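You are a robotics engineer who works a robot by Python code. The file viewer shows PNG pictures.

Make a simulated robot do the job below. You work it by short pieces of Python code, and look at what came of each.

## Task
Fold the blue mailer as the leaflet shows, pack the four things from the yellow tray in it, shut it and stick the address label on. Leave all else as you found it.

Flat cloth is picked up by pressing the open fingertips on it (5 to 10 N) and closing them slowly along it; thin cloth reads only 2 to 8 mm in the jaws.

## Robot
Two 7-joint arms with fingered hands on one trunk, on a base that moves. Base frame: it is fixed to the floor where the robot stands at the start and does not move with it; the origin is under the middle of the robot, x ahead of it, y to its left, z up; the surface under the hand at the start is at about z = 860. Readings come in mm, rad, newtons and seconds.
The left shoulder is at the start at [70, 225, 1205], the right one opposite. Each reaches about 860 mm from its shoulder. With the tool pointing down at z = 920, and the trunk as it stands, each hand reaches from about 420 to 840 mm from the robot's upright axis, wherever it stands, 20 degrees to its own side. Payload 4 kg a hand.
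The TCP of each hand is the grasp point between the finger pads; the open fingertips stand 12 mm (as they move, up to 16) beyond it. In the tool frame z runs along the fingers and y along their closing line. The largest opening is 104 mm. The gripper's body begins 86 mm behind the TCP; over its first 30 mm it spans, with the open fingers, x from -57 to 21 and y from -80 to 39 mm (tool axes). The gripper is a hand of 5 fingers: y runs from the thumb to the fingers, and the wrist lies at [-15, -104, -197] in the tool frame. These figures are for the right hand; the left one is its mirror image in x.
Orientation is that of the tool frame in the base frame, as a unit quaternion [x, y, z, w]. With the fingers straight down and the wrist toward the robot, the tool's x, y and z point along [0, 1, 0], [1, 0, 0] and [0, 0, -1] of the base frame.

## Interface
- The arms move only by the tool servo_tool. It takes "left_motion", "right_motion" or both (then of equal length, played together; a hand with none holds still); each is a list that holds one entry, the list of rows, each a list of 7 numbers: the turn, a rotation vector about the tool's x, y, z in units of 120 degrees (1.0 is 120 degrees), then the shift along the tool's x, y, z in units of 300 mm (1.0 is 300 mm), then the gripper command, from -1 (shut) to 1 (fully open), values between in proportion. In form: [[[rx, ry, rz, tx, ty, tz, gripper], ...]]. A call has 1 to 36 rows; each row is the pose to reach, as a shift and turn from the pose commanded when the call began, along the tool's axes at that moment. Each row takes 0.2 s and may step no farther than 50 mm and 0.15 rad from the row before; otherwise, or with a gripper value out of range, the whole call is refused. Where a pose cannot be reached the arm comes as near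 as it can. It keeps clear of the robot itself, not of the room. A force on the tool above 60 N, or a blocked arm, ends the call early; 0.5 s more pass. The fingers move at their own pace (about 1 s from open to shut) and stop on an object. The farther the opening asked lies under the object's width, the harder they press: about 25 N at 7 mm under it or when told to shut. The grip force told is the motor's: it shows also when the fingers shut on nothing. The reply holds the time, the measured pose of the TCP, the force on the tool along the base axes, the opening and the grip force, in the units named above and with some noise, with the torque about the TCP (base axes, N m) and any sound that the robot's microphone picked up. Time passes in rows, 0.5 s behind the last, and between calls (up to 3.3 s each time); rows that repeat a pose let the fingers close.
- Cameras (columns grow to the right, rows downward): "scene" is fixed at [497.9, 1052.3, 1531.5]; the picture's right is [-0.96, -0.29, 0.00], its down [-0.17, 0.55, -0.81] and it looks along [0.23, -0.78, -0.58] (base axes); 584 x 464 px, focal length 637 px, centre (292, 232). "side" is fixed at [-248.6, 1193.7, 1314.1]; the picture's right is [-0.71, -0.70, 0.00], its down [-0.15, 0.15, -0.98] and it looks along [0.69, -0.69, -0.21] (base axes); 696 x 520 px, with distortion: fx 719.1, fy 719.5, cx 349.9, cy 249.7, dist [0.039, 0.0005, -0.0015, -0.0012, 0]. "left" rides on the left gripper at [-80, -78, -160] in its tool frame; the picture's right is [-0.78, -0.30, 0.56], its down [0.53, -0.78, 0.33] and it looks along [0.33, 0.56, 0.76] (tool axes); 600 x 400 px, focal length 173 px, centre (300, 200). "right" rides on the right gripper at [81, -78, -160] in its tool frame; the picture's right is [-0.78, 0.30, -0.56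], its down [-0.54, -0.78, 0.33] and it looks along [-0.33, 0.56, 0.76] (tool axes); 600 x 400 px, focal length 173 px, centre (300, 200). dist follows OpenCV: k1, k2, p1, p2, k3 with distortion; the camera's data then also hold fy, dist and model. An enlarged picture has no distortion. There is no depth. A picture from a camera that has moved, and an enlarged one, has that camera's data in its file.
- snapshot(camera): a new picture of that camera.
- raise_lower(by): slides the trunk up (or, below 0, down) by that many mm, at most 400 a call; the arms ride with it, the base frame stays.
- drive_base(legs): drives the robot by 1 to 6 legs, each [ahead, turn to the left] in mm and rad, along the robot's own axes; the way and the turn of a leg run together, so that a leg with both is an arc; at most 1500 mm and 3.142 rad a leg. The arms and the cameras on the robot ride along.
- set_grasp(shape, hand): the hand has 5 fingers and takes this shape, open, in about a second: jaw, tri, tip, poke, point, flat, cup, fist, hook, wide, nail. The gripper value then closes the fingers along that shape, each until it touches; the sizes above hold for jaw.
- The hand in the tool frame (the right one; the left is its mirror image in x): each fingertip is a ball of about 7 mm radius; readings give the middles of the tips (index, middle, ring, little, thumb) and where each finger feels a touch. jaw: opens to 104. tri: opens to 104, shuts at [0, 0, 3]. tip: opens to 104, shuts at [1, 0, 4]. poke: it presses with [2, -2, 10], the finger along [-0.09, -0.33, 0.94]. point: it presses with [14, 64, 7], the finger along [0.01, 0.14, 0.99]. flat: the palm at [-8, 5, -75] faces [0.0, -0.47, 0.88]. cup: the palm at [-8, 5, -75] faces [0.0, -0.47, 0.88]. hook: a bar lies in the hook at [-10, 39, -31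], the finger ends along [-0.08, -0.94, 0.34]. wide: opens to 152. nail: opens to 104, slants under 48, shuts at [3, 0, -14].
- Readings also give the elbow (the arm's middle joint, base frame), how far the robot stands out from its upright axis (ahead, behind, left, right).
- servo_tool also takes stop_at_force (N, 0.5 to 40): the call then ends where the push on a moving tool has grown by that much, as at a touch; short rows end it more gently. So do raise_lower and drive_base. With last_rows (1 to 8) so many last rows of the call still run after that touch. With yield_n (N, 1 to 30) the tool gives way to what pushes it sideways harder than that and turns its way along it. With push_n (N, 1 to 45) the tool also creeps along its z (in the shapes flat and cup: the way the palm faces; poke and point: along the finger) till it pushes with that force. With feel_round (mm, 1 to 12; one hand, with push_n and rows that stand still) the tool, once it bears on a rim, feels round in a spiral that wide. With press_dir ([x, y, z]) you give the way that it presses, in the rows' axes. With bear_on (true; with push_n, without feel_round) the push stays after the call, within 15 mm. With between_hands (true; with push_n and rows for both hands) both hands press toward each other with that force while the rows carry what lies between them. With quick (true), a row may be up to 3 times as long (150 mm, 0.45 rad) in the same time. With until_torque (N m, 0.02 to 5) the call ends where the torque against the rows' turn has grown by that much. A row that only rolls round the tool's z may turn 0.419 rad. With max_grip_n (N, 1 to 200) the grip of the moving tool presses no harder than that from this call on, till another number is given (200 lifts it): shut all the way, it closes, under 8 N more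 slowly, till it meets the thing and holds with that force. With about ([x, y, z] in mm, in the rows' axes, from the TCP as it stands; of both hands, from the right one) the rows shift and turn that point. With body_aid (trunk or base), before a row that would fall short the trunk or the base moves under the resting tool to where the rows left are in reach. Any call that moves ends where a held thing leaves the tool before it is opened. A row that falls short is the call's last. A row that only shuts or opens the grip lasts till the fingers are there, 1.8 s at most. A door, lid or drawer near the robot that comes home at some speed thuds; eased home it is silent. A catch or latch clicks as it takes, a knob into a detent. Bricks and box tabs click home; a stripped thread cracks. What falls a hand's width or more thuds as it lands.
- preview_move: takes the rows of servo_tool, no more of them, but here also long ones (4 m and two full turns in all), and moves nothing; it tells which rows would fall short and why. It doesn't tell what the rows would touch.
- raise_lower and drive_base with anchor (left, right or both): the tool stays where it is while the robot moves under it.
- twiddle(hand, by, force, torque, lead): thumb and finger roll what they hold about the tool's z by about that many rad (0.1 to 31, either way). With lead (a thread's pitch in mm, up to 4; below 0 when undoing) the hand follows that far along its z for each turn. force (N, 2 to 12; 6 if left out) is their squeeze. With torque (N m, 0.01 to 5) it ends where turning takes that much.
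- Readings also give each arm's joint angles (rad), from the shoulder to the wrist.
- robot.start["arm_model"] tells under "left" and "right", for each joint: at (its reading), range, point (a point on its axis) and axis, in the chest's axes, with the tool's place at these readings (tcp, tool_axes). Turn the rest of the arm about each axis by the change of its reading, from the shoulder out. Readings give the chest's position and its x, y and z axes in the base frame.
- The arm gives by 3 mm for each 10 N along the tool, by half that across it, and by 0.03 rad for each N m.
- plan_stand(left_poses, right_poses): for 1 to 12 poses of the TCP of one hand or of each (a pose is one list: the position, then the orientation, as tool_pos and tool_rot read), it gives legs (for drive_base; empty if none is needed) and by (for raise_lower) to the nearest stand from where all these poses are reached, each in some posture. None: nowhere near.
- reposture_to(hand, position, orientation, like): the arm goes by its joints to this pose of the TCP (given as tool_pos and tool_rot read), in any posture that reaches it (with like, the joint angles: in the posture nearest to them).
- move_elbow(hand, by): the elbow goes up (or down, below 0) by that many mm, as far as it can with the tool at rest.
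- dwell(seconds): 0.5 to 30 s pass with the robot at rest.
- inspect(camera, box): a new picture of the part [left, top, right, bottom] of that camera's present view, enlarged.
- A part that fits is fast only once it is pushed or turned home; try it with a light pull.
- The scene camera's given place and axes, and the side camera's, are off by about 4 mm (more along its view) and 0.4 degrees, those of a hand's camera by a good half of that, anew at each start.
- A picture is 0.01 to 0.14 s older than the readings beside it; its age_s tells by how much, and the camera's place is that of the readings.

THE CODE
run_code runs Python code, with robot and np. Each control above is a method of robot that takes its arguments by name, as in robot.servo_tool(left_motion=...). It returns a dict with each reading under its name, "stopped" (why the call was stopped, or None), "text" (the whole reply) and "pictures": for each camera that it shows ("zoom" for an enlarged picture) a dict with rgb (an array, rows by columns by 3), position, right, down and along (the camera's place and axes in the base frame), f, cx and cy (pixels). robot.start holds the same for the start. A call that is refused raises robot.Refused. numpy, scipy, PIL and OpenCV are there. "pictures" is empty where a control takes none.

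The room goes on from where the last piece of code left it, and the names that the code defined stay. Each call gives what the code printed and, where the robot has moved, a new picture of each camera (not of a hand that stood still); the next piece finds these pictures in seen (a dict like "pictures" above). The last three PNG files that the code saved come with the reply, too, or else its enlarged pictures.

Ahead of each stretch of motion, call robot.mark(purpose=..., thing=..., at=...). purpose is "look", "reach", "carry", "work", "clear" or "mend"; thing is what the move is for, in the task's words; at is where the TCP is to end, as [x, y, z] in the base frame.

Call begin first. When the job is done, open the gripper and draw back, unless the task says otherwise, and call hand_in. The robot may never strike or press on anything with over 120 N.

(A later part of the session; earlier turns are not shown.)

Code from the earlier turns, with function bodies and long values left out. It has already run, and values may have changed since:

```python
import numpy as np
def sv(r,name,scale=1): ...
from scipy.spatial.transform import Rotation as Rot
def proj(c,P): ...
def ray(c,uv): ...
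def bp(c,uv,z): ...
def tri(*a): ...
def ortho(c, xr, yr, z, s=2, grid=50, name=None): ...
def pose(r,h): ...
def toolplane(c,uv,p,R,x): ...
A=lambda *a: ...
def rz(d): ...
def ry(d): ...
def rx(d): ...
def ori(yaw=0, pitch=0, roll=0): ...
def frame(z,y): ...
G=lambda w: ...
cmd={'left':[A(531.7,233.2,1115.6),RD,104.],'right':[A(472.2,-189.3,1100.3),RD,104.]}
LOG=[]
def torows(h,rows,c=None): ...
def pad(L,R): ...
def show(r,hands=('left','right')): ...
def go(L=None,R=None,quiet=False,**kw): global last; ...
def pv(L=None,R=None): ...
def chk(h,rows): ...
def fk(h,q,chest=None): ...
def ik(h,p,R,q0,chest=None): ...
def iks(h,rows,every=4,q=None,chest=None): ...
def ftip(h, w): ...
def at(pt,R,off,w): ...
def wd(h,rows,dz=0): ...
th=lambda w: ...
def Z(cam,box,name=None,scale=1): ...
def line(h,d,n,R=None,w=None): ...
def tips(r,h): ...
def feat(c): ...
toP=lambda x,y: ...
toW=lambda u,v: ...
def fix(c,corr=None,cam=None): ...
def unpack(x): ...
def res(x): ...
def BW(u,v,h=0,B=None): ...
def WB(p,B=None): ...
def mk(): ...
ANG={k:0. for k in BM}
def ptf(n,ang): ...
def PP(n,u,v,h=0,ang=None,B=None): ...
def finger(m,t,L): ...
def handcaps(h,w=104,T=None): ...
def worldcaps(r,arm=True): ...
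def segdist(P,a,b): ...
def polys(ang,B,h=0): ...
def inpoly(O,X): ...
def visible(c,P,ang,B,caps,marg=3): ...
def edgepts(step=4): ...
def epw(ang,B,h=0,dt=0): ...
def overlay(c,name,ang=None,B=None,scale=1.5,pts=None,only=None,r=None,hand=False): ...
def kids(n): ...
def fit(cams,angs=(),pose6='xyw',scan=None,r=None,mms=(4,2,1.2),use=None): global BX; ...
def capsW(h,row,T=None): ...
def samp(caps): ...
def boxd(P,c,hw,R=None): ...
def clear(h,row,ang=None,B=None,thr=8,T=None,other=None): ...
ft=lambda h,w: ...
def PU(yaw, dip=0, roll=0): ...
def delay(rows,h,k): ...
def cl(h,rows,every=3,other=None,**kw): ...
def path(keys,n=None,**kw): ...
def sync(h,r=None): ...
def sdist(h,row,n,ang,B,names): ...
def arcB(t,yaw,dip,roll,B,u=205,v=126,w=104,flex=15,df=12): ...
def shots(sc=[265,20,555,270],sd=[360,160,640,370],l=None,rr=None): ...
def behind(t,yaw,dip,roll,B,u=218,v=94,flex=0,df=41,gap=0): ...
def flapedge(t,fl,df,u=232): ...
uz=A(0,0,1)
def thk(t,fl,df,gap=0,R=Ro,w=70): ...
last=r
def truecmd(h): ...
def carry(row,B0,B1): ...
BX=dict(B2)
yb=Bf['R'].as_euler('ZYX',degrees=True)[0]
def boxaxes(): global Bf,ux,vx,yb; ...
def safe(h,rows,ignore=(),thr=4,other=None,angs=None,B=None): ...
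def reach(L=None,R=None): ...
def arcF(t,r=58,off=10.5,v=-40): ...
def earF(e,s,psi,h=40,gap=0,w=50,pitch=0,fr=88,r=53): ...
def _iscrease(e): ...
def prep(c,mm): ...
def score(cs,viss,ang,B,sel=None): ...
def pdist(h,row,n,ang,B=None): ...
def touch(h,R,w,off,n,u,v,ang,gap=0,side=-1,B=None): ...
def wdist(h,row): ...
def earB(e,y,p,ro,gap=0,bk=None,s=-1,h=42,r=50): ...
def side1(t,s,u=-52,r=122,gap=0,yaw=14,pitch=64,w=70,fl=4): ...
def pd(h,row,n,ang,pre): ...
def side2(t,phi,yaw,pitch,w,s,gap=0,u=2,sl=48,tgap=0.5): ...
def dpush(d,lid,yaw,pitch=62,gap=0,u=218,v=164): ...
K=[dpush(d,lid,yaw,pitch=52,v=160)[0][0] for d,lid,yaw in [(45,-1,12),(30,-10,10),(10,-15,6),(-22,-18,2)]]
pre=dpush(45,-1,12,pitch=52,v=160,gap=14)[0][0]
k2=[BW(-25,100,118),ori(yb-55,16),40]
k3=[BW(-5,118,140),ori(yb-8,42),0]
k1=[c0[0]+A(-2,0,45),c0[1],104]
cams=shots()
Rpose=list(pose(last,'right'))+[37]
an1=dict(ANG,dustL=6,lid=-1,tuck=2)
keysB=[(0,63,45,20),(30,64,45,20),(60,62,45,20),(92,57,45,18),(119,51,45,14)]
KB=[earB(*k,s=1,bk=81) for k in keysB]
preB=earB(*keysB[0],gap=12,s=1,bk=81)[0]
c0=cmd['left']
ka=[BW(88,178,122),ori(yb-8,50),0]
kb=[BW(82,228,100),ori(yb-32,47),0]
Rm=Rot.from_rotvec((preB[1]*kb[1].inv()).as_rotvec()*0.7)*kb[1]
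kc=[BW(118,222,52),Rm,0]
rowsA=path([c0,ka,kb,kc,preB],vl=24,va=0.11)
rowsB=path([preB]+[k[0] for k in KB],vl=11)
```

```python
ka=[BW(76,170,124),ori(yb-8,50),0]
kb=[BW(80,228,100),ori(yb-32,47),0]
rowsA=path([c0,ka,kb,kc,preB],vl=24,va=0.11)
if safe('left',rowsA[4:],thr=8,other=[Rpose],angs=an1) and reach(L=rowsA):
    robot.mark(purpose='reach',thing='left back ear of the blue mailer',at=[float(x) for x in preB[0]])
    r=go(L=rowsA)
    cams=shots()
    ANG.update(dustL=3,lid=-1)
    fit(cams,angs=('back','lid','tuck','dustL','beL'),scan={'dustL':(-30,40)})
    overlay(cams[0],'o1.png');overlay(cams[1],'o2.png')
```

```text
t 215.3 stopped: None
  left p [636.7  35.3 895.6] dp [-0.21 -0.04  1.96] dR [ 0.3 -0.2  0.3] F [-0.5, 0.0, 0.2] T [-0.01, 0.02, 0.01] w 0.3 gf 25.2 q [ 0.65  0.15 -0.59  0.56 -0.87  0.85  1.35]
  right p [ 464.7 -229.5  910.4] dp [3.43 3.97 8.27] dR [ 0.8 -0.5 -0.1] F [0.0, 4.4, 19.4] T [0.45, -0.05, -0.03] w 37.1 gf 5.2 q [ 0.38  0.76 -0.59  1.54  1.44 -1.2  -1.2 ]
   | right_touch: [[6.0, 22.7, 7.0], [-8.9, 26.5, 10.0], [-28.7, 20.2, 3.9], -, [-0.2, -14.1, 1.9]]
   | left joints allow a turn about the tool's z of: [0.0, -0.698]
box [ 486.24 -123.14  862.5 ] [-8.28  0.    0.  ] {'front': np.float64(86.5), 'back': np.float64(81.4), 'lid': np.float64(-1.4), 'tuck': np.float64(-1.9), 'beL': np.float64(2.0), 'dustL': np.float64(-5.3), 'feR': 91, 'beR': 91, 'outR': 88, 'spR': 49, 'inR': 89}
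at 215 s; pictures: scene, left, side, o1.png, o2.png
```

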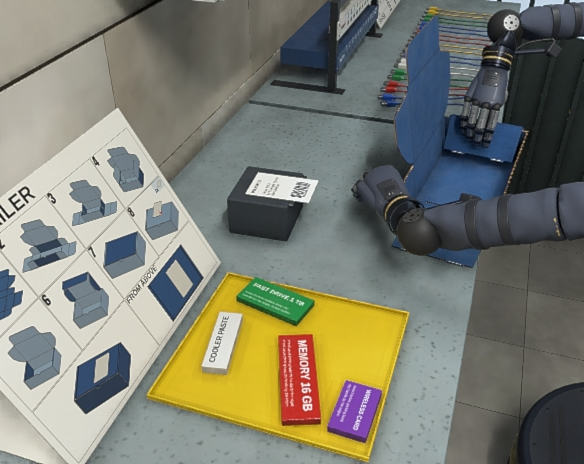

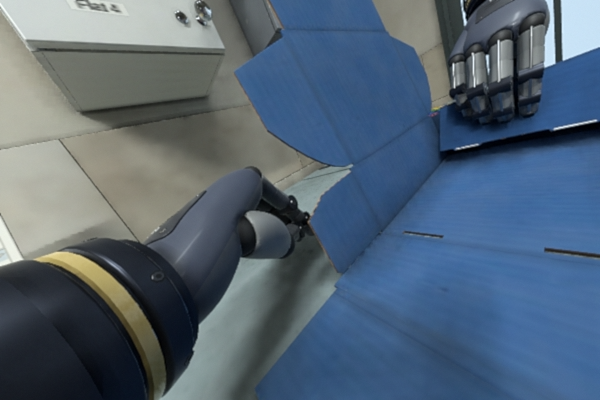

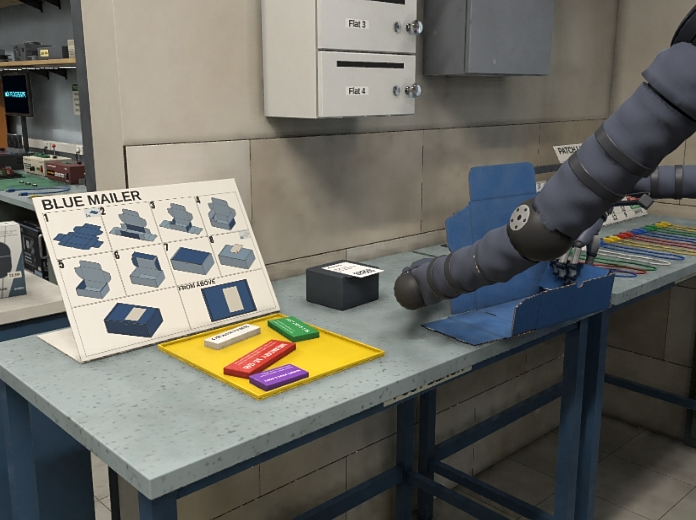

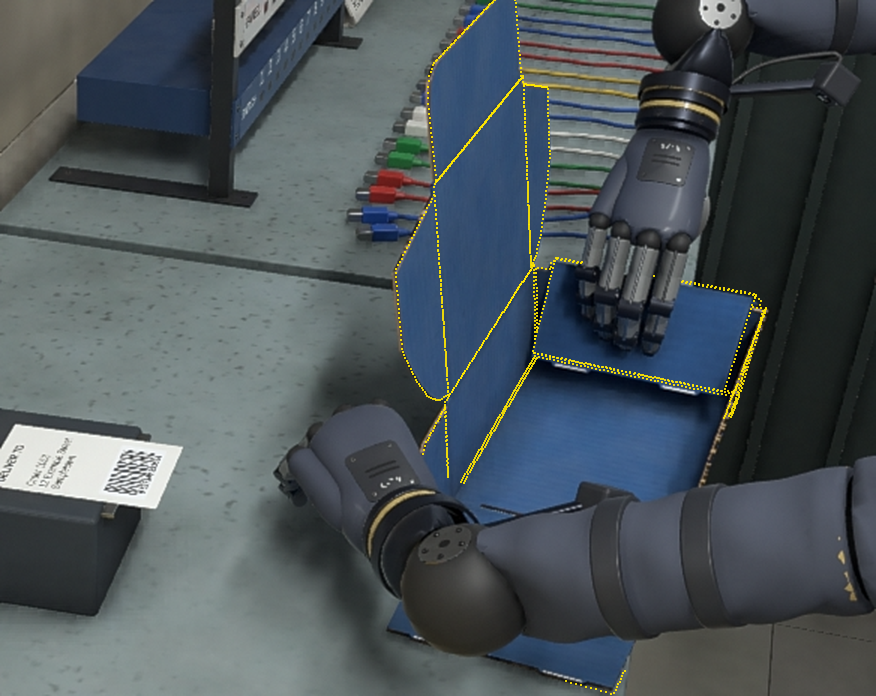

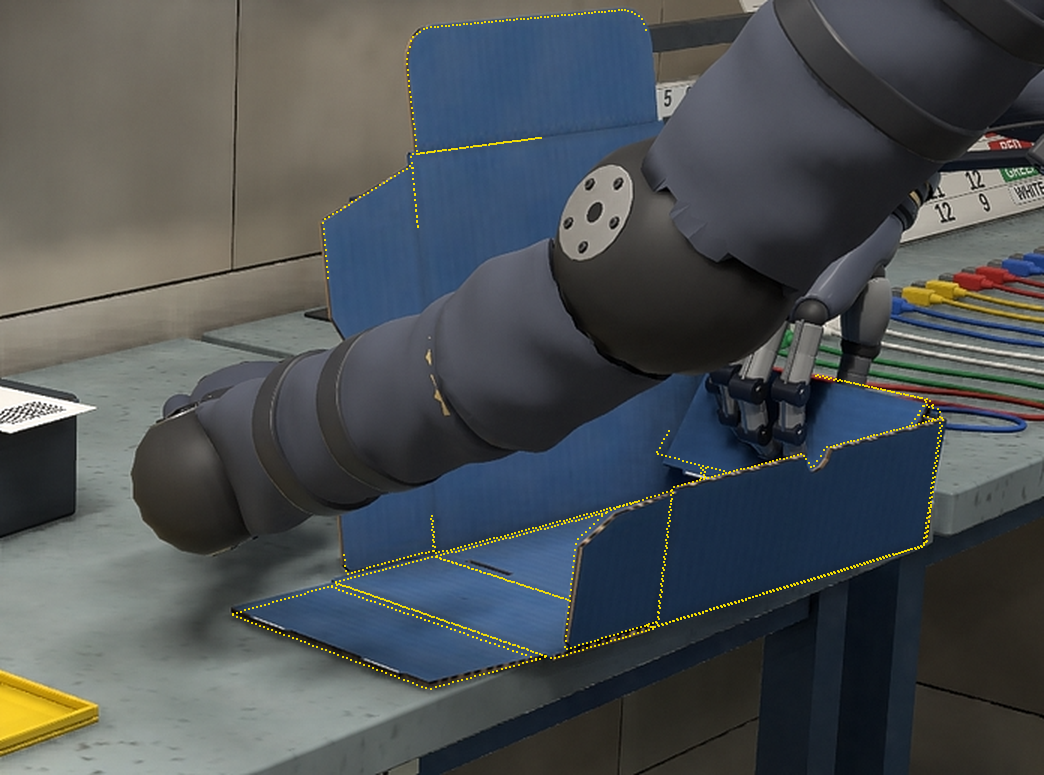

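```python
boxaxes()
an1=dict(ANG)
KB=[earB(*k,s=1,bk=81.5) for k in keysB]
rowsB=path([cmd['left']]+[k[0] for k in KB],vl=11)
if safe('left',rowsB,thr=6,other=[Rpose],ignore=('beL',)) and reach(L=rowsB):
    robot.mark(purpose='work',thing='left back ear of the blue mailer',at=[float(x) for x in rowsB[-1][0]])
    r=go(L=rowsB)
    cams=shots()
    ANG.update(beL=118)
    fit(cams,angs=('back','lid','beL'),scan={'beL':(80,140)})
    overlay(cams[0],'o1.png');overlay(cams[2],'o2.png')
for c in handcaps('left',0): print(c[0],np.round(c[1]),np.round(c[2]),c[3])
```

```text
t 219.2 stopped: None
  left p [535.2 -17.  909.2] dp [ 0.41 -0.12  0.96] dR [-0.  -0.1  0.1] F [-1.1, 0.4, 0.5] T [0.01, -0.02, -0.03] w 0.3 gf 25.5 q [ 0.23  0.29 -0.67  1.32 -1.03  0.34  1.52]
  right p [ 464.7 -229.7  910.2] dp [3.43 3.77 8.07] dR [ 0.8 -0.5 -0.2] F [0.0, 4.6, 19.3] T [0.42, -0.05, 0.01] w 37.1 gf 5.3 q [ 0.38  0.76 -0.59  1.53  1.44 -1.2  -1.21]
   | right_touch: [[6.1, 22.5, 7.2], [-8.7, 26.0, 10.2], [-28.1, 19.9, 4.1], -, [-0.2, -14.1, 2.0]]
   | left joints allow a turn about the tool's z of: [4.538, -2.618]
box [ 486.3  -122.58  862.5 ] [-8.23  0.    0.  ] {'front': np.float64(86.5), 'back': np.float64(81.2), 'lid': np.float64(-1.0), 'tuck': np.float64(-1.9), 'beL': np.float64(116.0), 'dustL': np.float64(-5.3), 'feR': 91, 'beR': 91, 'outR': 88, 'spR': 49, 'inR': 89}
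idx1 [ -9.  32. -82.] [ -7.  28. -34.] 9.5
idx2 [ -7.  28. -34.] [-7. 17. -9.] 8.5
idx3 [-7. 17. -9.] [-6.  7.  4.] 7.3
palm [   2.  -45. -122.] [ -9.  27. -85.] 14
mid1 [ 11.  34. -83.] [ 11.  36. -31.] 9.5
mid2 [ 11.  36. -31.] [11. 21. -7.] 8.5
mid3 [11. 21. -7.] [11.  7.  4.] 7.3
palm [  13.  -45. -122.] [ 11.  29. -86.] 14
ring1 [ 28.  30. -82.] [ 27.  35. -33.] 9.5
ring2 [ 27.  35. -33.] [ 27.  22. -10.] 8.5
ring3 [ 27.  22. -10.] [27.  8.  0.] 7.3
palm [  22.  -45. -122.] [ 28.  25. -85.] 14
lit1 [ 43.  22. -79.] [ 42.  29. -42.] 9.5
lit2 [ 42.  29. -42.] [ 42.  21. -22.] 8.5
lit3 [ 42.  21. -22.] [ 42.  10. -12.] 7.3
palm [  30.  -45. -122.] [ 43.  17. -82.] 14
th1 [ -3. -33. -95.] [ -2. -29. -49.] 14.5
th2 [ -2. -29. -49.] [ -1. -19. -15.] 10
th3 [ -1. -19. -15.] [-0. -8.  3.] 7.8
ring [  15.  -68. -149.] [  15.  -80. -165.] 41
wrist [  15. -104. -197.] [  15. -104. -197.] 47
cam [ -50.  -84. -168.] [ -86.  -84. -168.] 22
at 219 s; pictures: scene, left, side, o1.png, o2.png
```

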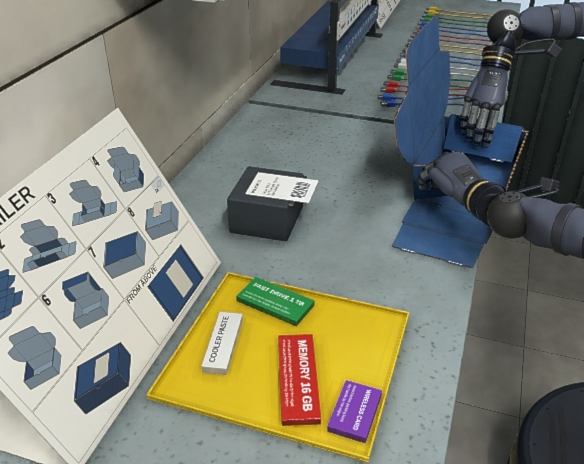

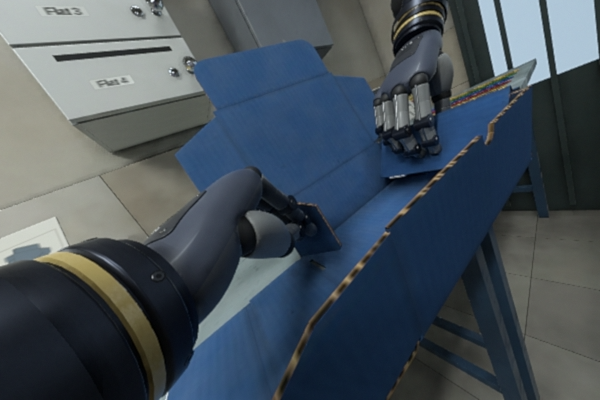

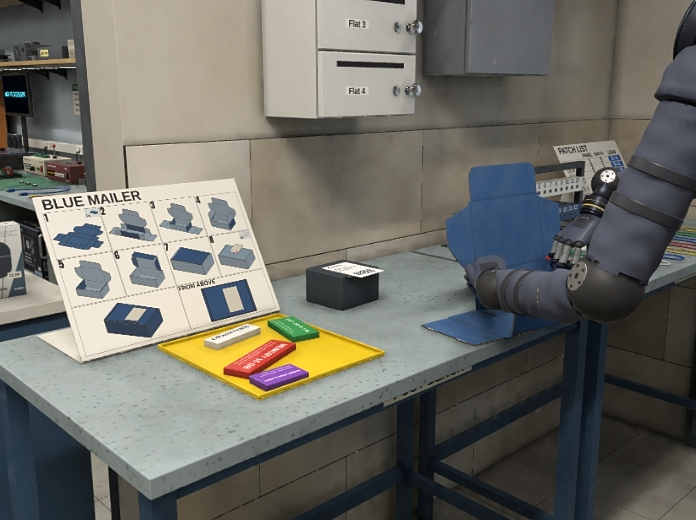

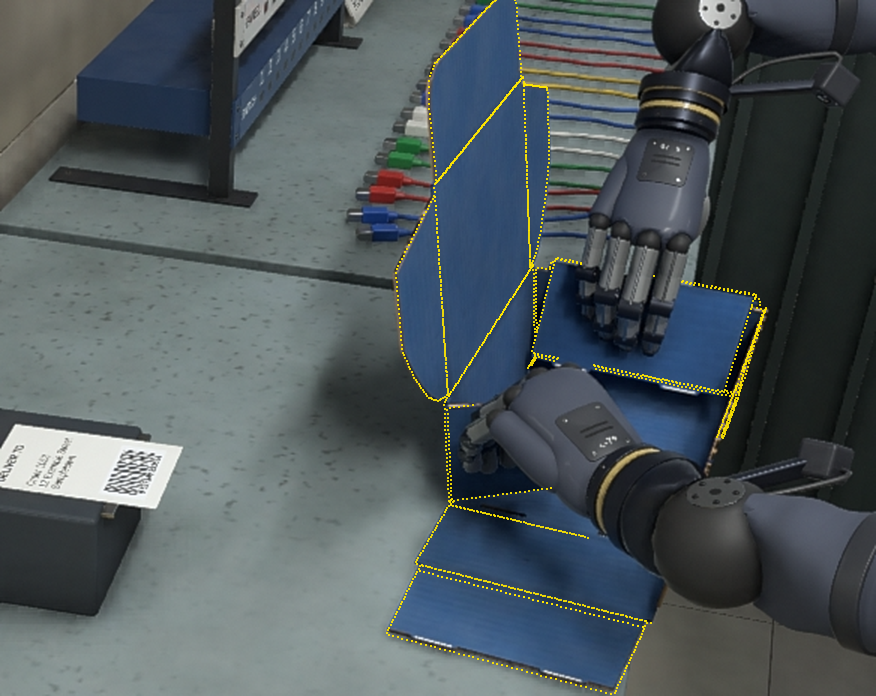

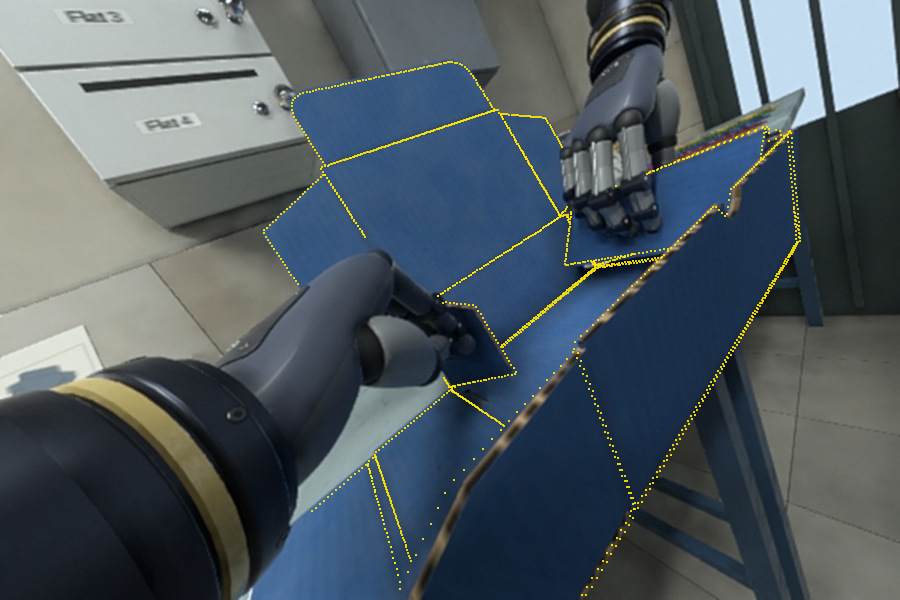

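```python
boxaxes()
def earpress(bk,e=88,yaw=-50,pitch=55,r=43,up=0,roll=0):
    an=dict(ANG,back=bk,beL=e)
    top=PP('beL',151-2*r/50,118+r,-1.5,an)
    return at(top+uz*(8+up),ori(yb+yaw,pitch,roll),A(-0.5,-13,-5),0),an
for yaw in (-60,-50,-40):
    for bk in (81.3,90):
        row,an=earpress(bk,yaw=yaw)
        print(yaw,bk,WB(row[0]),clear('left',row,ang=an,thr=22,other=Rpose),round(wdist('left',row)))
print(WB(cmd['left'][0]))
```

```text
-60 81.3 [ 51.71 111.25  93.72] {'back': ('ring3', 19.4), 'lid': ('ring3', 11.3), 'beL': ('th3', 0.4), 'dustL': ('lit3', 3.1)} 569
-60 90 [ 40.29 111.25  88.06] {'back': ('ring3', 13.6), 'lid': ('ring2', 7.4), 'beL': ('th3', 0.3), 'dustL': ('lit3', -2.1)} 564
-50 81.3 [ 53.31 112.47  93.72] {'back': ('ring3', 20.5), 'lid': ('ring3', 15.3), 'beL': ('th3', 0.4), 'dustL': ('lit3', 6.9)} 545
-50 90 [ 41.89 112.47  88.06] {'back': ('ring3', 15.0), 'lid': ('ring2', 11.9), 'beL': ('th3', 0.1), 'dustL': ('lit3', 1.7)} 541
-40 81.3 [ 54.68 113.96  93.72] {'lid': ('mid3', 18.4), 'beL': ('th2', 0.2), 'dustL': ('ring3', 11.6)} 526
-40 90 [ 43.25 113.96  88.06] {'back': ('ring3', 17.9), 'lid': ('mid2', 15.1), 'beL': ('th3', -0.0), 'dustL': ('lit3', 6.6)} 523
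[ 32.87 111.56  45.74]
at 219 s; pictures: none, as the robot has not moved
```

```python
c0=cmd['left']
P0,anP=earpress(81.3,yaw=-37,r=45)
Pup,_=earpress(81.3,yaw=-37,r=45,up=10)
def Rmix(a,b,t): return Rot.from_rotvec((b*a.inv()).as_rotvec()*t)*a
k1=[BW(30,146,56),Rmix(c0[1],P0[1],0.25),0]
k2=[BW(38,146,92),Rmix(c0[1],P0[1],0.7),0]
k3=[BW(49,126,107),P0[1],0]
rowsA=path([c0,k1,k2,k3,Pup],vl=16)
print(len(rowsA))
cl('left',rowsA,every=1,other=[Rpose],thr=14,ang=anP)
print(WB(Pup[0]))
an1=dict(ANG)
for phi,sl,pt in [(128,46,2),(138,46,1),(150,45,0),(165,45,0),(178,44,0)]:
    o=side2(90,phi,90,pt,None,-1,sl=sl)
    print(phi,WB(o[0][0]),o[0][2],o[2],o[3])
print(WB(pose(last,'right')[0]),[WB(t).round(1) for t in tips(last,'right')])
```

```text
10
  left 0 {'beL': ('mid2', -8.5)}
  left 1 {'beL': ('idx3', -7.3)}
  left 2 {'beL': ('idx3', 4.6)}
  left 3 {'beL': ('idx3', 6.6)}
  left 4 {'beL': ('idx3', 6.8)}
  left 5 {'beL': ('idx3', 12.9)}
  left 7 {'beL': ('th3', 13.9)}
  left 8 {'beL': ('th3', 11.8)}
  left 9 {'beL': ('th2', 9.7)}
[ 53.04 114.52 103.95]
128 [  -9.   -100.12   64.99] 45.0 mid3 [   2.   -251.55  -10.54]
138 [  -9.   -101.95   57.87] 41.0 idx3 [ -15.   -250.98  -10.51]
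150 [  -9.   -105.15   51.09] 34.0 idx3 [ -15.   -250.16  -10.58]
165 [  -9.   -109.77   43.16] 24.0 idx3 [ -15.   -250.22  -10.34]
178 [  -9.   -114.97   39.52] 15.0 idx3 [ -15.   -249.35  -10.36]
[  -6.05 -109.1    47.7 ] [array([-12.3, -83.4,  43.4]), array([  4.4, -81.3,  45.1]), array([ 21.6, -83.9,  48.1]), array([ 35.9, -85.2,  60.4]), array([  -6.8, -129.7,   44.6])]
at 219 s; pictures: none, as the robot has not moved
```

```python
ca=Z('scene',[425,85,545,175],'s1.png',2)
cb=Z('left',[370,40,540,190],'s2.png',2)
cc=Z('right',[200,160,320,260],'s3.png',1.5)
fit(cams+[ca,cb,cc],angs=('outR','spR','inR'),pose6='xyw')
```

```text
box [ 486.29 -122.73  862.5 ] [-8.18  0.    0.  ] {'front': np.float64(86.5), 'back': np.float64(81.2), 'lid': np.float64(-1.0), 'tuck': np.float64(-1.9), 'beL': np.float64(116.0), 'dustL': np.float64(-5.3), 'feR': 91, 'beR': 91, 'outR': np.float64(84.2), 'spR': np.float64(70.1), 'inR': np.float64(86.9)}
at 219 s; pictures: s1.png, s2.png, s3.png
```

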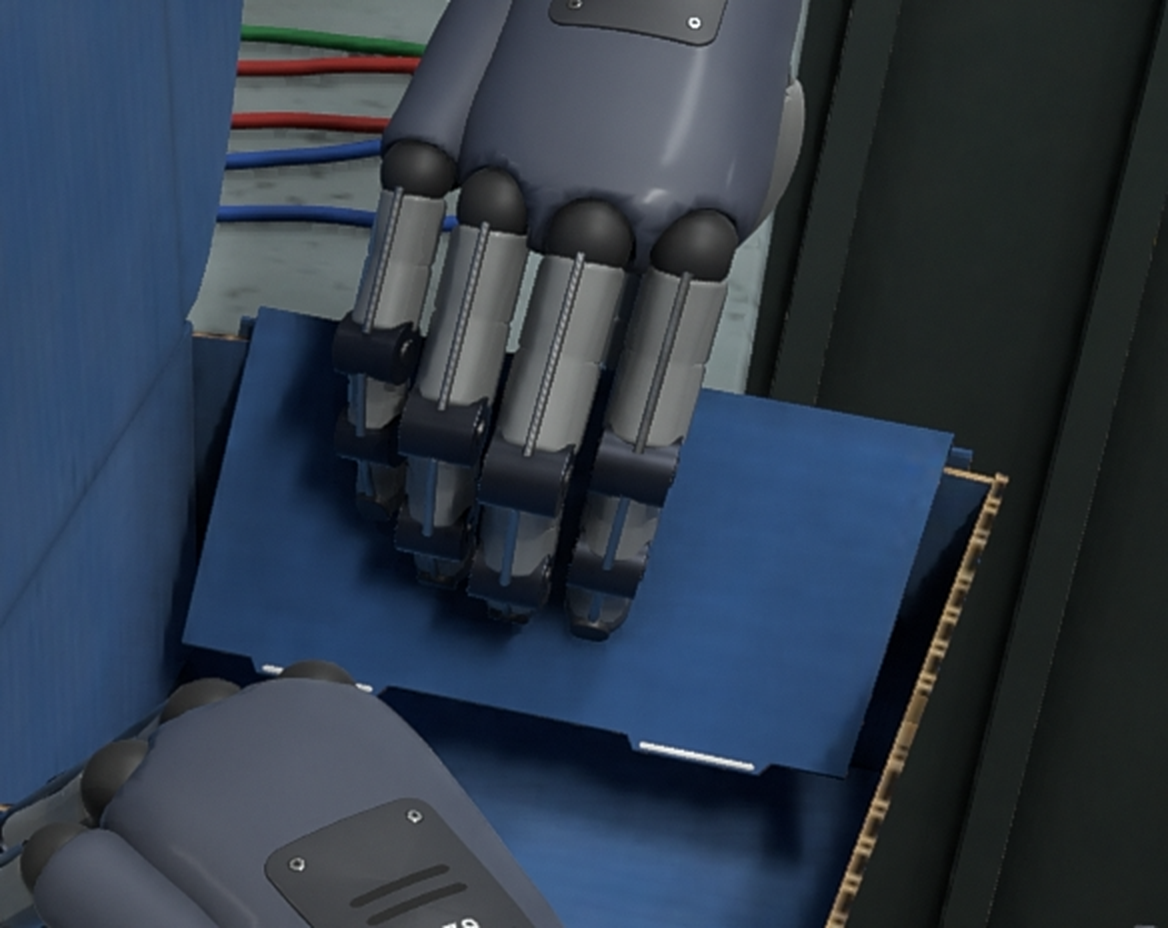

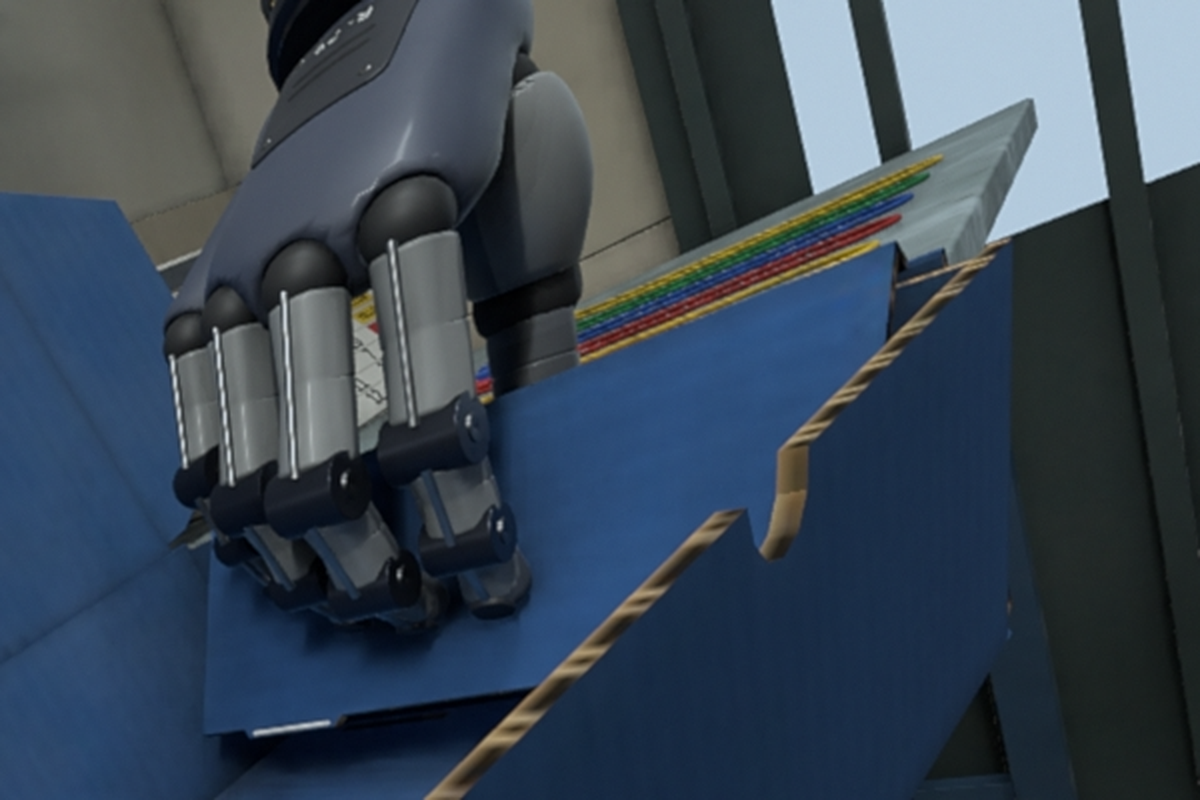

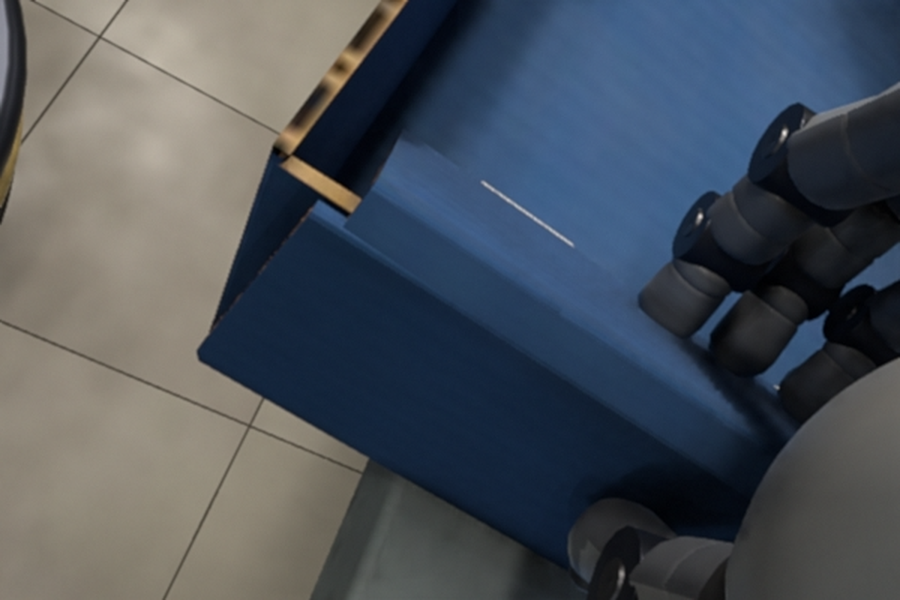

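```python
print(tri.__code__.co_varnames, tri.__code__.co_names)
def T2(*a):
    o=tri(*[(c,np.array(uv)/s) for c,uv,s in a])
    return o
for nm,a in {'back corner':[(ca,(184,641),2),(cb,(205,734),2)],
 'back tab end':[(ca,(262,667),2),(cb,(252,734),2)],
 'front corner':[(ca,(846,777),2),(cc,(402,133),1.5)],
 'front tab f':[(ca,(753,768),2),(cc,(483,181),1.5)],
 'front tab b':[(ca,(640,745),2),(cc,(574,246),1.5)],
 'crease front':[(ca,(952,434),2),(cb,(898,242),2)],
 'outer top':[(ca,(970,452),2),(cb,(945,251),2),(cc,(318,202),1.5)],
 'front wall top':[(ca,(1005,478),2),(cb,(1010,239),2),(cc,(279,150),1.5)]}.items():
    try:
        o=T2(*a); P=o[0] if isinstance(o,tuple) else o
        print(nm,WB(P).round(1),o[1:] if isinstance(o,tuple) else '')
    except Exception as e: print(nm,'ERR',e)
for r_ in LOG[-9:]:
    print(r_['time_s'],r_['stopped'],r_['right_tool_pos'],r_['right_force'],r_['right_torque'],r_['right_gripper_width'],r_['right_grasp_force'])
```

```text
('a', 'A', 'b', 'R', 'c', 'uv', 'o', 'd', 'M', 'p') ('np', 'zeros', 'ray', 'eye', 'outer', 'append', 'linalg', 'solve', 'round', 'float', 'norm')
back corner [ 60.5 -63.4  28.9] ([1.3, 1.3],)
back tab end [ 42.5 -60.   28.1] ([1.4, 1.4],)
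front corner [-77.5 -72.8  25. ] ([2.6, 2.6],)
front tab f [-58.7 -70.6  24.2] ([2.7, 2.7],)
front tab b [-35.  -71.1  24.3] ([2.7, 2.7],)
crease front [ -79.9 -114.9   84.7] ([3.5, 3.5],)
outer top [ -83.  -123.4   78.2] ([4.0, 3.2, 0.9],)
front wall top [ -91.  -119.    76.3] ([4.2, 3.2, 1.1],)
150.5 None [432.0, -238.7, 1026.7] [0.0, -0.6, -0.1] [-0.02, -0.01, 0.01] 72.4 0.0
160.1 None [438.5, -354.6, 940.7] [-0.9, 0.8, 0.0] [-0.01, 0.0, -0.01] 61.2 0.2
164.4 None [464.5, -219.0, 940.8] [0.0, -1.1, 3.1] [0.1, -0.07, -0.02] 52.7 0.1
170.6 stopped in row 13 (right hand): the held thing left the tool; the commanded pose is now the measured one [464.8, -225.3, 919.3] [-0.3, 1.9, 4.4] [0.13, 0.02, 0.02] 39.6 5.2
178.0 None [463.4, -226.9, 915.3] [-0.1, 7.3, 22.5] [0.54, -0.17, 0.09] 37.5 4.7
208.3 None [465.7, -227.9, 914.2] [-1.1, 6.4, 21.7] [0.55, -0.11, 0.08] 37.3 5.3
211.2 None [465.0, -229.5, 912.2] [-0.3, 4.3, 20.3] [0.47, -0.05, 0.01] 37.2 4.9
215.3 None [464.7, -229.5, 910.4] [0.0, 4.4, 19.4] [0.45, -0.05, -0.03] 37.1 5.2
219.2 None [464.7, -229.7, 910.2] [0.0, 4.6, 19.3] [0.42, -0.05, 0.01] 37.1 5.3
at 219 s; pictures: none, as the robot has not moved
```

```python
ANG.update(outR=88,spR=50,inR=92)
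boxaxes()
P0,anP=earpress(81.3,yaw=-37,r=45)
Pup,_=earpress(81.3,yaw=-37,r=45,up=7)
k1=[BW(30,149,56),Rmix(c0[1],P0[1],0.25),0]
k2=[BW(38,149,92),Rmix(c0[1],P0[1],0.7),0]
k3=[BW(49,127,107),P0[1],0]
rowsA=path([c0,k1,k2,k3,Pup],vl=15)
Rup=[BW(-7,-104,62),ori(yb+90,0),43]
rowsR=path([cmd['right'],[pose(last,'right')[0]+A(0,1,3),Rup[1],40],Rup],n=len(rowsA))
print(cmd['right'][0],Rup[0],len(rowsA))
if safe('left',rowsA[2:],thr=4,other=[Rpose],angs=anP) and reach(L=rowsA,R=rowsR):
    robot.mark(purpose='reach',thing='left back ear of the blue mailer',at=[float(x) for x in Pup[0]])
    r=go(L=rowsA)
    cams=shots()
    ANG.update(beL=88)
    fit(cams,angs=('back','lid','beL'),scan={'beL':(70,110)})
    overlay(cams[0],'o1.png');overlay(cams[2],'o2.png')
```

```text
[ 461.27 -233.47  902.13] [ 464.57 -224.68  924.5 ] 11
t 222.5 stopped: None
  left p [554.9 -17.  963.6] dp [-0.19 -0.08  0.15] dR [0.  0.1 0.2] F [-0.8, 0.3, -0.8] T [-0.02, 0.0, -0.01] w 0.3 gf 24.6 q [ 0.13  0.17 -0.46  1.42 -1.01  0.39  1.2 ]
  right p [ 464.7 -229.8  910. ] dp [3.43 3.67 7.87] dR [ 0.8 -0.5 -0.2] F [0.8, 4.8, 19.5] T [0.44, -0.02, -0.02] w 37.1 gf 5.3 q [ 0.38  0.76 -0.59  1.53  1.44 -1.2  -1.2 ]
   | right_touch: [[6.1, 22.2, 5.9], [-9.6, 25.5, 9.6], [-28.5, 20.1, 3.7], -, [-0.7, -13.7, 1.7]]
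   | left joints allow a turn about the tool's z of: [4.538, -1.222]
box [ 484.85 -122.76  862.5 ] [-8.21  0.    0.  ] {'front': np.float64(86.5), 'back': np.float64(80.2), 'lid': np.float64(-0.1), 'tuck': np.float64(-1.9), 'beL': np.float64(74.3), 'dustL': np.float64(-5.3), 'feR': 91, 'beR': 91, 'outR': 88, 'spR': 50, 'inR': 92}
at 222 s; pictures: scene, left, side, o1.png, o2.png
```

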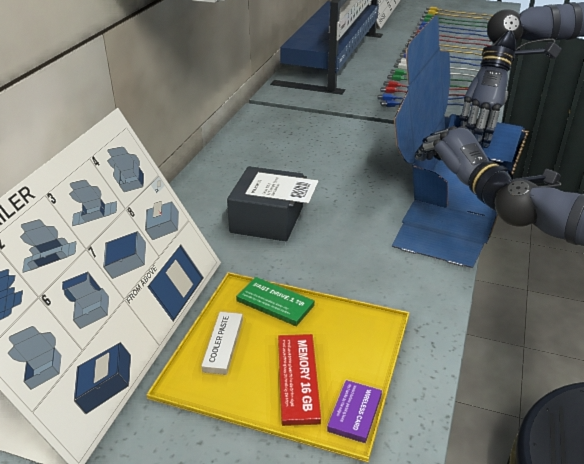

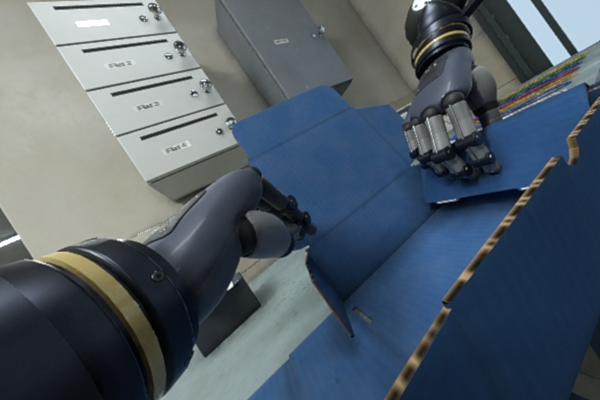

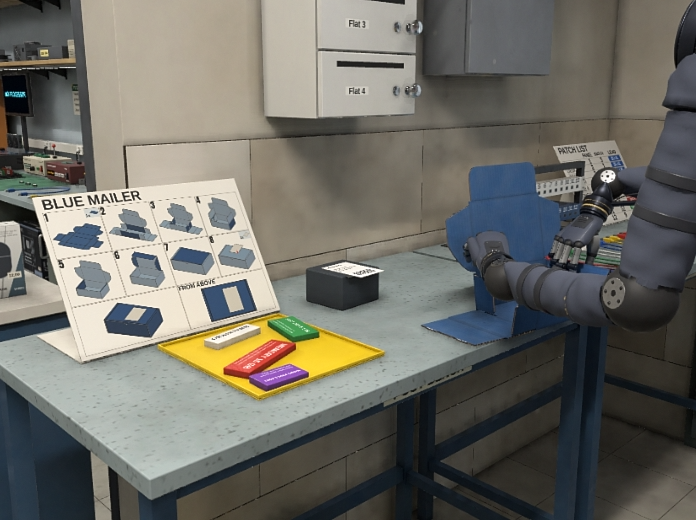

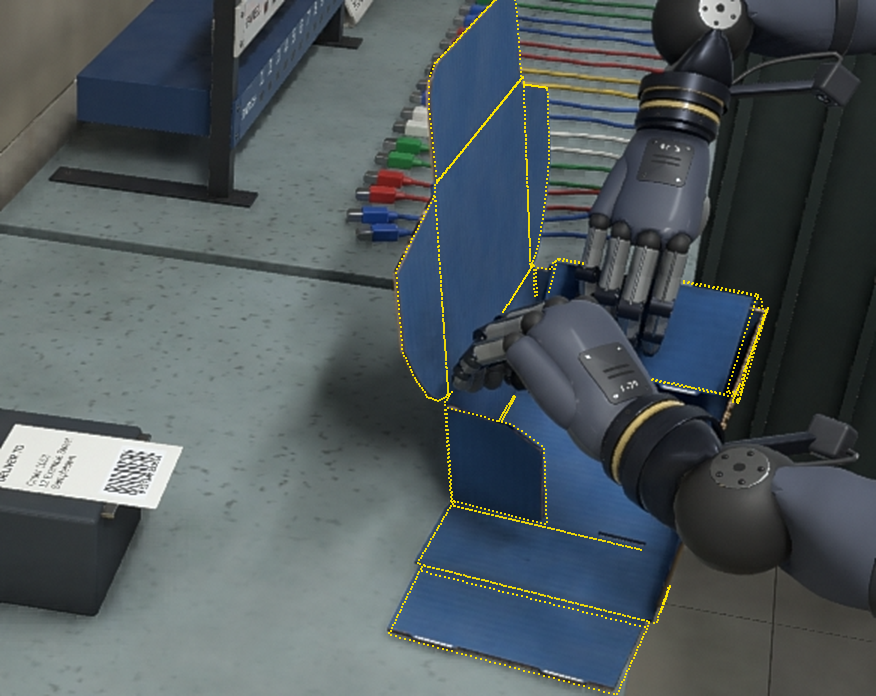

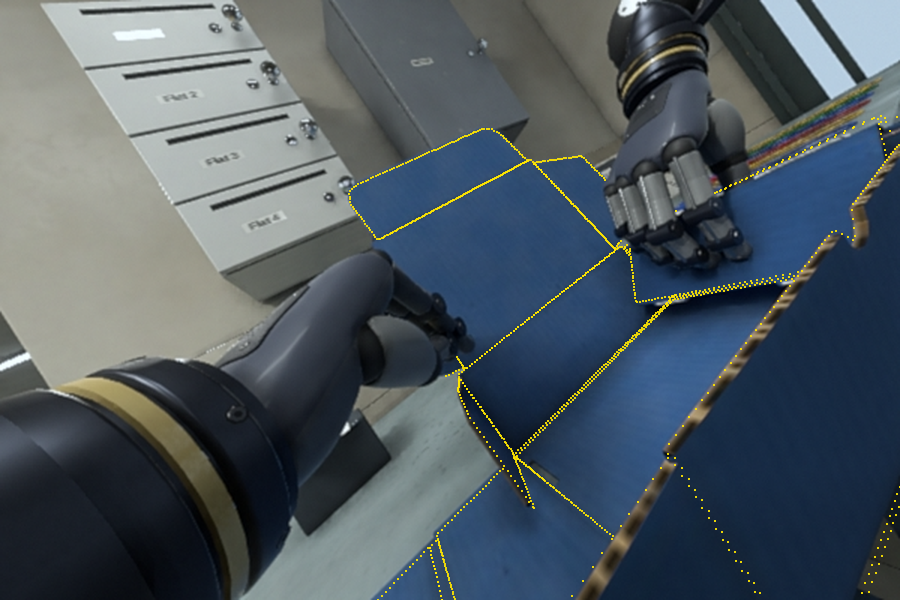

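```python
ANG['back']=81;BX['p'][:2]=[485.8,-122.7];boxaxes()
Pa,anP=earpress(81,e=75,yaw=-50,r=45,up=-0.5)
Pm,_=earpress(81,e=75,yaw=-48,r=45,up=6)
for bk in (81,90):
    row,an=earpress(bk,e=78,yaw=-50,r=45); print(bk,WB(row[0]),clear('left',row,ang=an,thr=20,other=Rpose))
rowsA=path([cmd['left'],Pm,Pa],n=7)
rowsR=path([cmd['right'],[pose(last,'right')[0]+A(0,1,3),Rup[1],40],Rup],n=7)
if reach(L=rowsA,R=rowsR):
    robot.mark(purpose='mend',thing='back wall of the blue mailer',at=[float(x) for x in Pa[0]])
    r=go(L=rowsA,R=rowsR)
    print(last['left_touch'])
    cams=shots()
    fit(cams,angs=('back','lid','beL','outR','spR','inR'))
    overlay(cams[0],'o1.png');overlay(cams[2],'o2.png');cc=Z('right',[180,140,330,270],'s3.png',1.5)
```

```text
81 [ 52.94 120.3   93.93] {'beL': ('th3', 0.4), 'dustL': ('lit3', 8.1)}
90 [ 41.1  120.3   87.98] {'back': ('ring3', 18.9), 'lid': ('mid2', 17.8), 'beL': ('th3', -0.0), 'dustL': ('lit3', 2.8)}
t 226.0 stopped: None
  left p [556.4  -9.7 956.2] dp [ 0.09 -0.66  0.37] dR [-0.1 -0.2  0.5] F [0.7, -0.6, 0.2] T [-0.01, 0.03, -0.01] w 0.3 gf 25.0 q [ 0.26  0.23 -0.49  1.25 -0.94  0.67  1.22]
  right p [ 464.4 -223.9  925.6] dp [-0.17  0.78  1.1 ] dR [-0.3  0.3  0. ] F [0.9, -0.9, -1.1] T [0.0, 0.03, -0.01] w 42.6 gf 0.1 q [ 0.39  0.76 -0.6   1.59  1.41 -1.22 -1.11]
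   | right_touch: [[6.1, 24.8, 9.2], -, -, -, [-0.1, -17.6, 2.0]]
   | left joints allow a turn about the tool's z of: [4.014, -2.618]
   | right joints allow a turn about the tool's z of: [3.142, -2.443]
Traceback (most recent call last):
  File "code83", line 11, in <module>
    print(last['left_touch'])
          ~~~~^^^^^^^^^^^^^^
KeyError: 'left_touch'
at 226 s; pictures: scene, right, left, side
```

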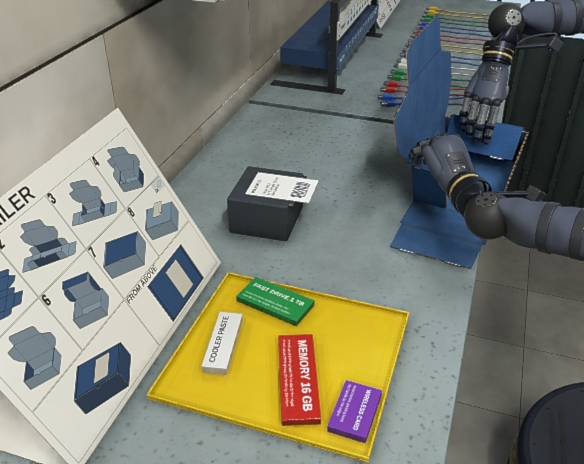

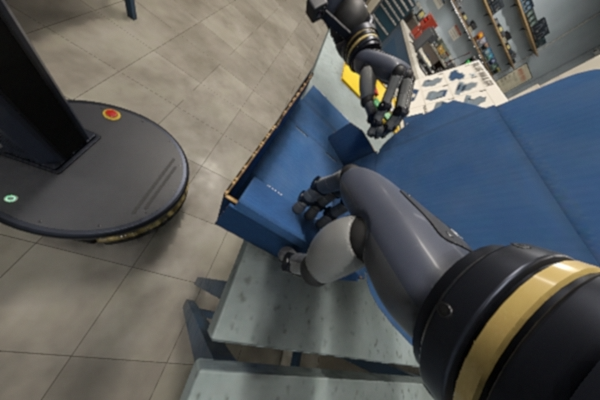

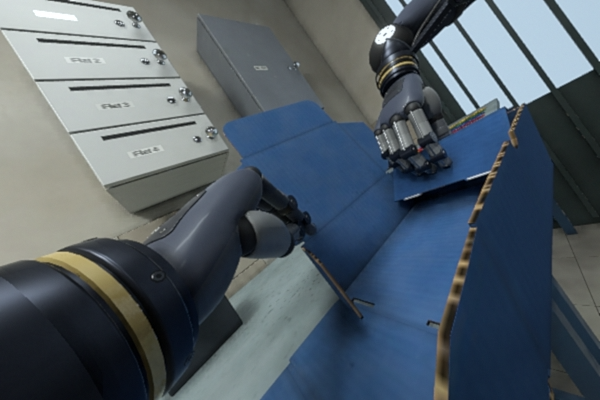

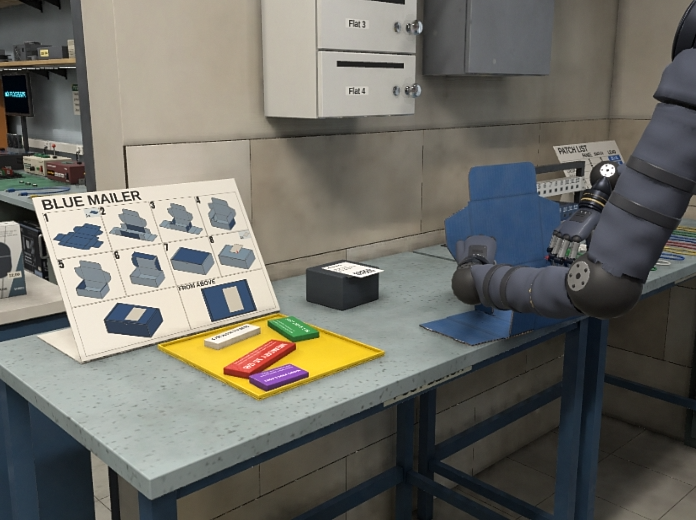

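```python
cams=shots()
fit(cams,angs=('back','lid','beL','outR','spR','inR'))
overlay(cams[0],'o1.png');
cb=Z('left',[240,180,400,330]);overlay(cb,'o2.png');cc=Z('right',[310,90,420,190]);overlay(cc,'o3.png')
```

```text
box [ 486.36 -121.84  862.5 ] [-8.71  0.    0.  ] {'front': np.float64(86.5), 'back': np.float64(80.8), 'lid': np.float64(0.1), 'tuck': np.float64(-1.9), 'beL': np.float64(71.5), 'dustL': np.float64(-5.3), 'feR': 91, 'beR': 91, 'outR': np.float64(83.5), 'spR': np.float64(61.0), 'inR': np.float64(82.9)}
at 226 s; pictures: o1.png, o2.png, o3.png
```

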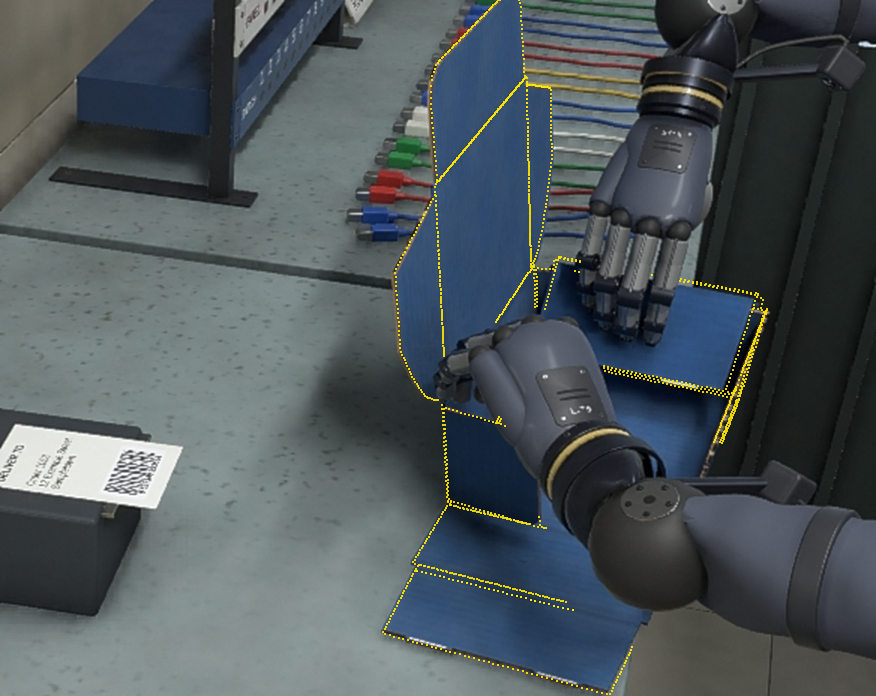

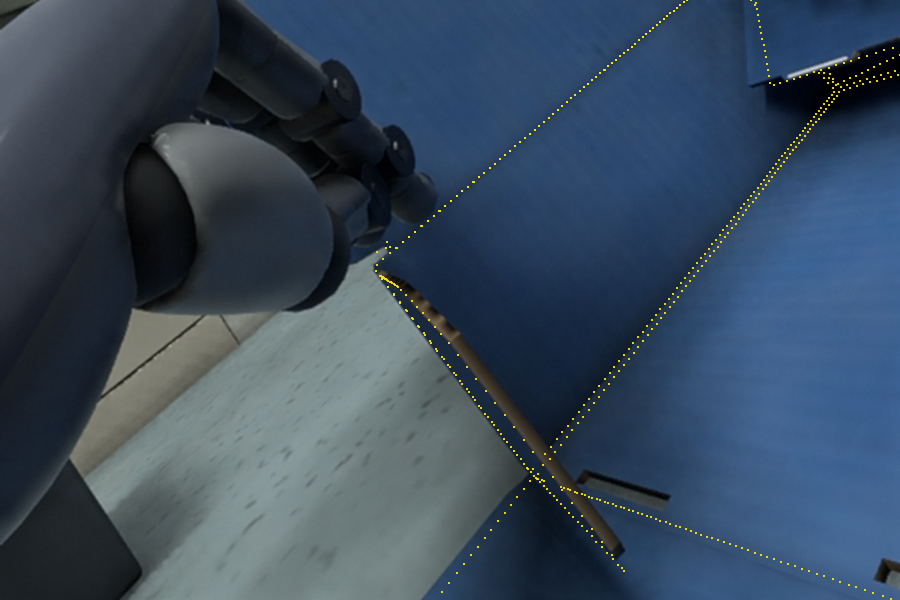

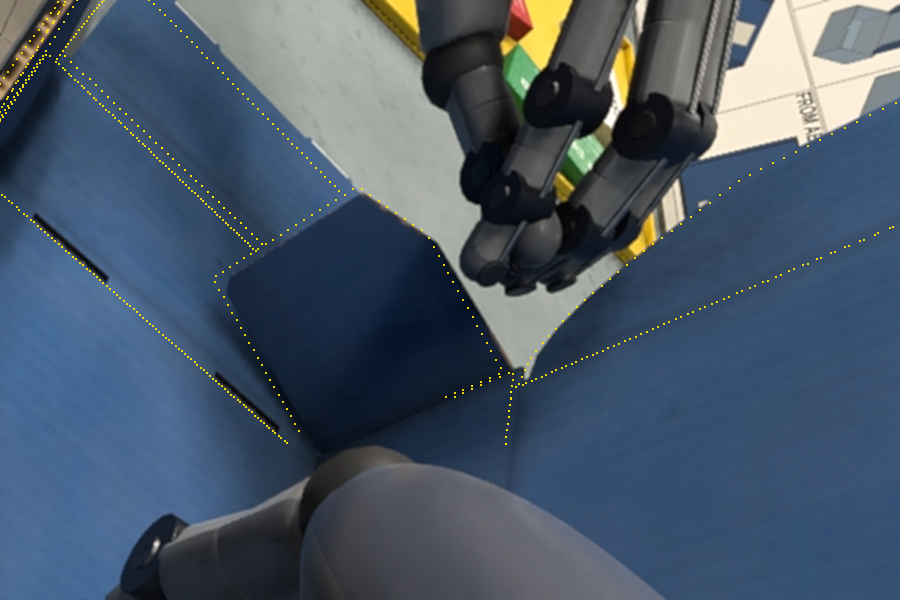

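```python
cs=Z('scene',[395,125,465,195]);cd=Z('side',[440,215,520,310])
overlay(cb,'o1.png',hand=True);overlay(cc,'o2.png',hand=True);overlay(cs,'o3.png',hand=True)
o=T2((cb,(408,289),1.5),(cc,(436,241),1.5));print(WB(o[0]),o[1])
o=T2((cb,(458,337),1.5),(cc,(361,194),1.5));print(WB(o[0]),o[1])
o=T2((cb,(378,271),1.5),(cc,(514,367),1.5));print(WB(o[0]),o[1])
print(WB(PP('beL',149,168,-1.5)),WB(PP('beL',137,191,-1.5)),WB(PP('beL',151,118,-1.5)))
print([WB(t).round(1) for t in tips(last,'left')],last['left_fingertips'])
```

```text
[ 40.97 134.38  78.91] [3.7, 3.7]
[ 15.69 141.37  70.33] [3.0, 3.0]
[ 86.41 120.18  76.13] [2.7, 2.7]
[ 42.13 135.27  78.56] [ 18.68 142.56  70.19] [ 89.26 119.42  72.98]
[array([ 49. , 115. ,  92.5]), array([ 62.2, 125.2,  93.6]), array([ 73.2, 138.3,  96.3]), array([ 80.1, 154.8, 105.1]), array([ 54.5, 120.1, 103.1])] [[-6.7, 0.6, 2.9], [9.9, 2.0, 3.1], [26.9, 2.7, -0.6], [42.9, 5.3, -12.1], [0.8, 9.1, -3.3]]
at 226 s; pictures: o1.png, o2.png, o3.png
```

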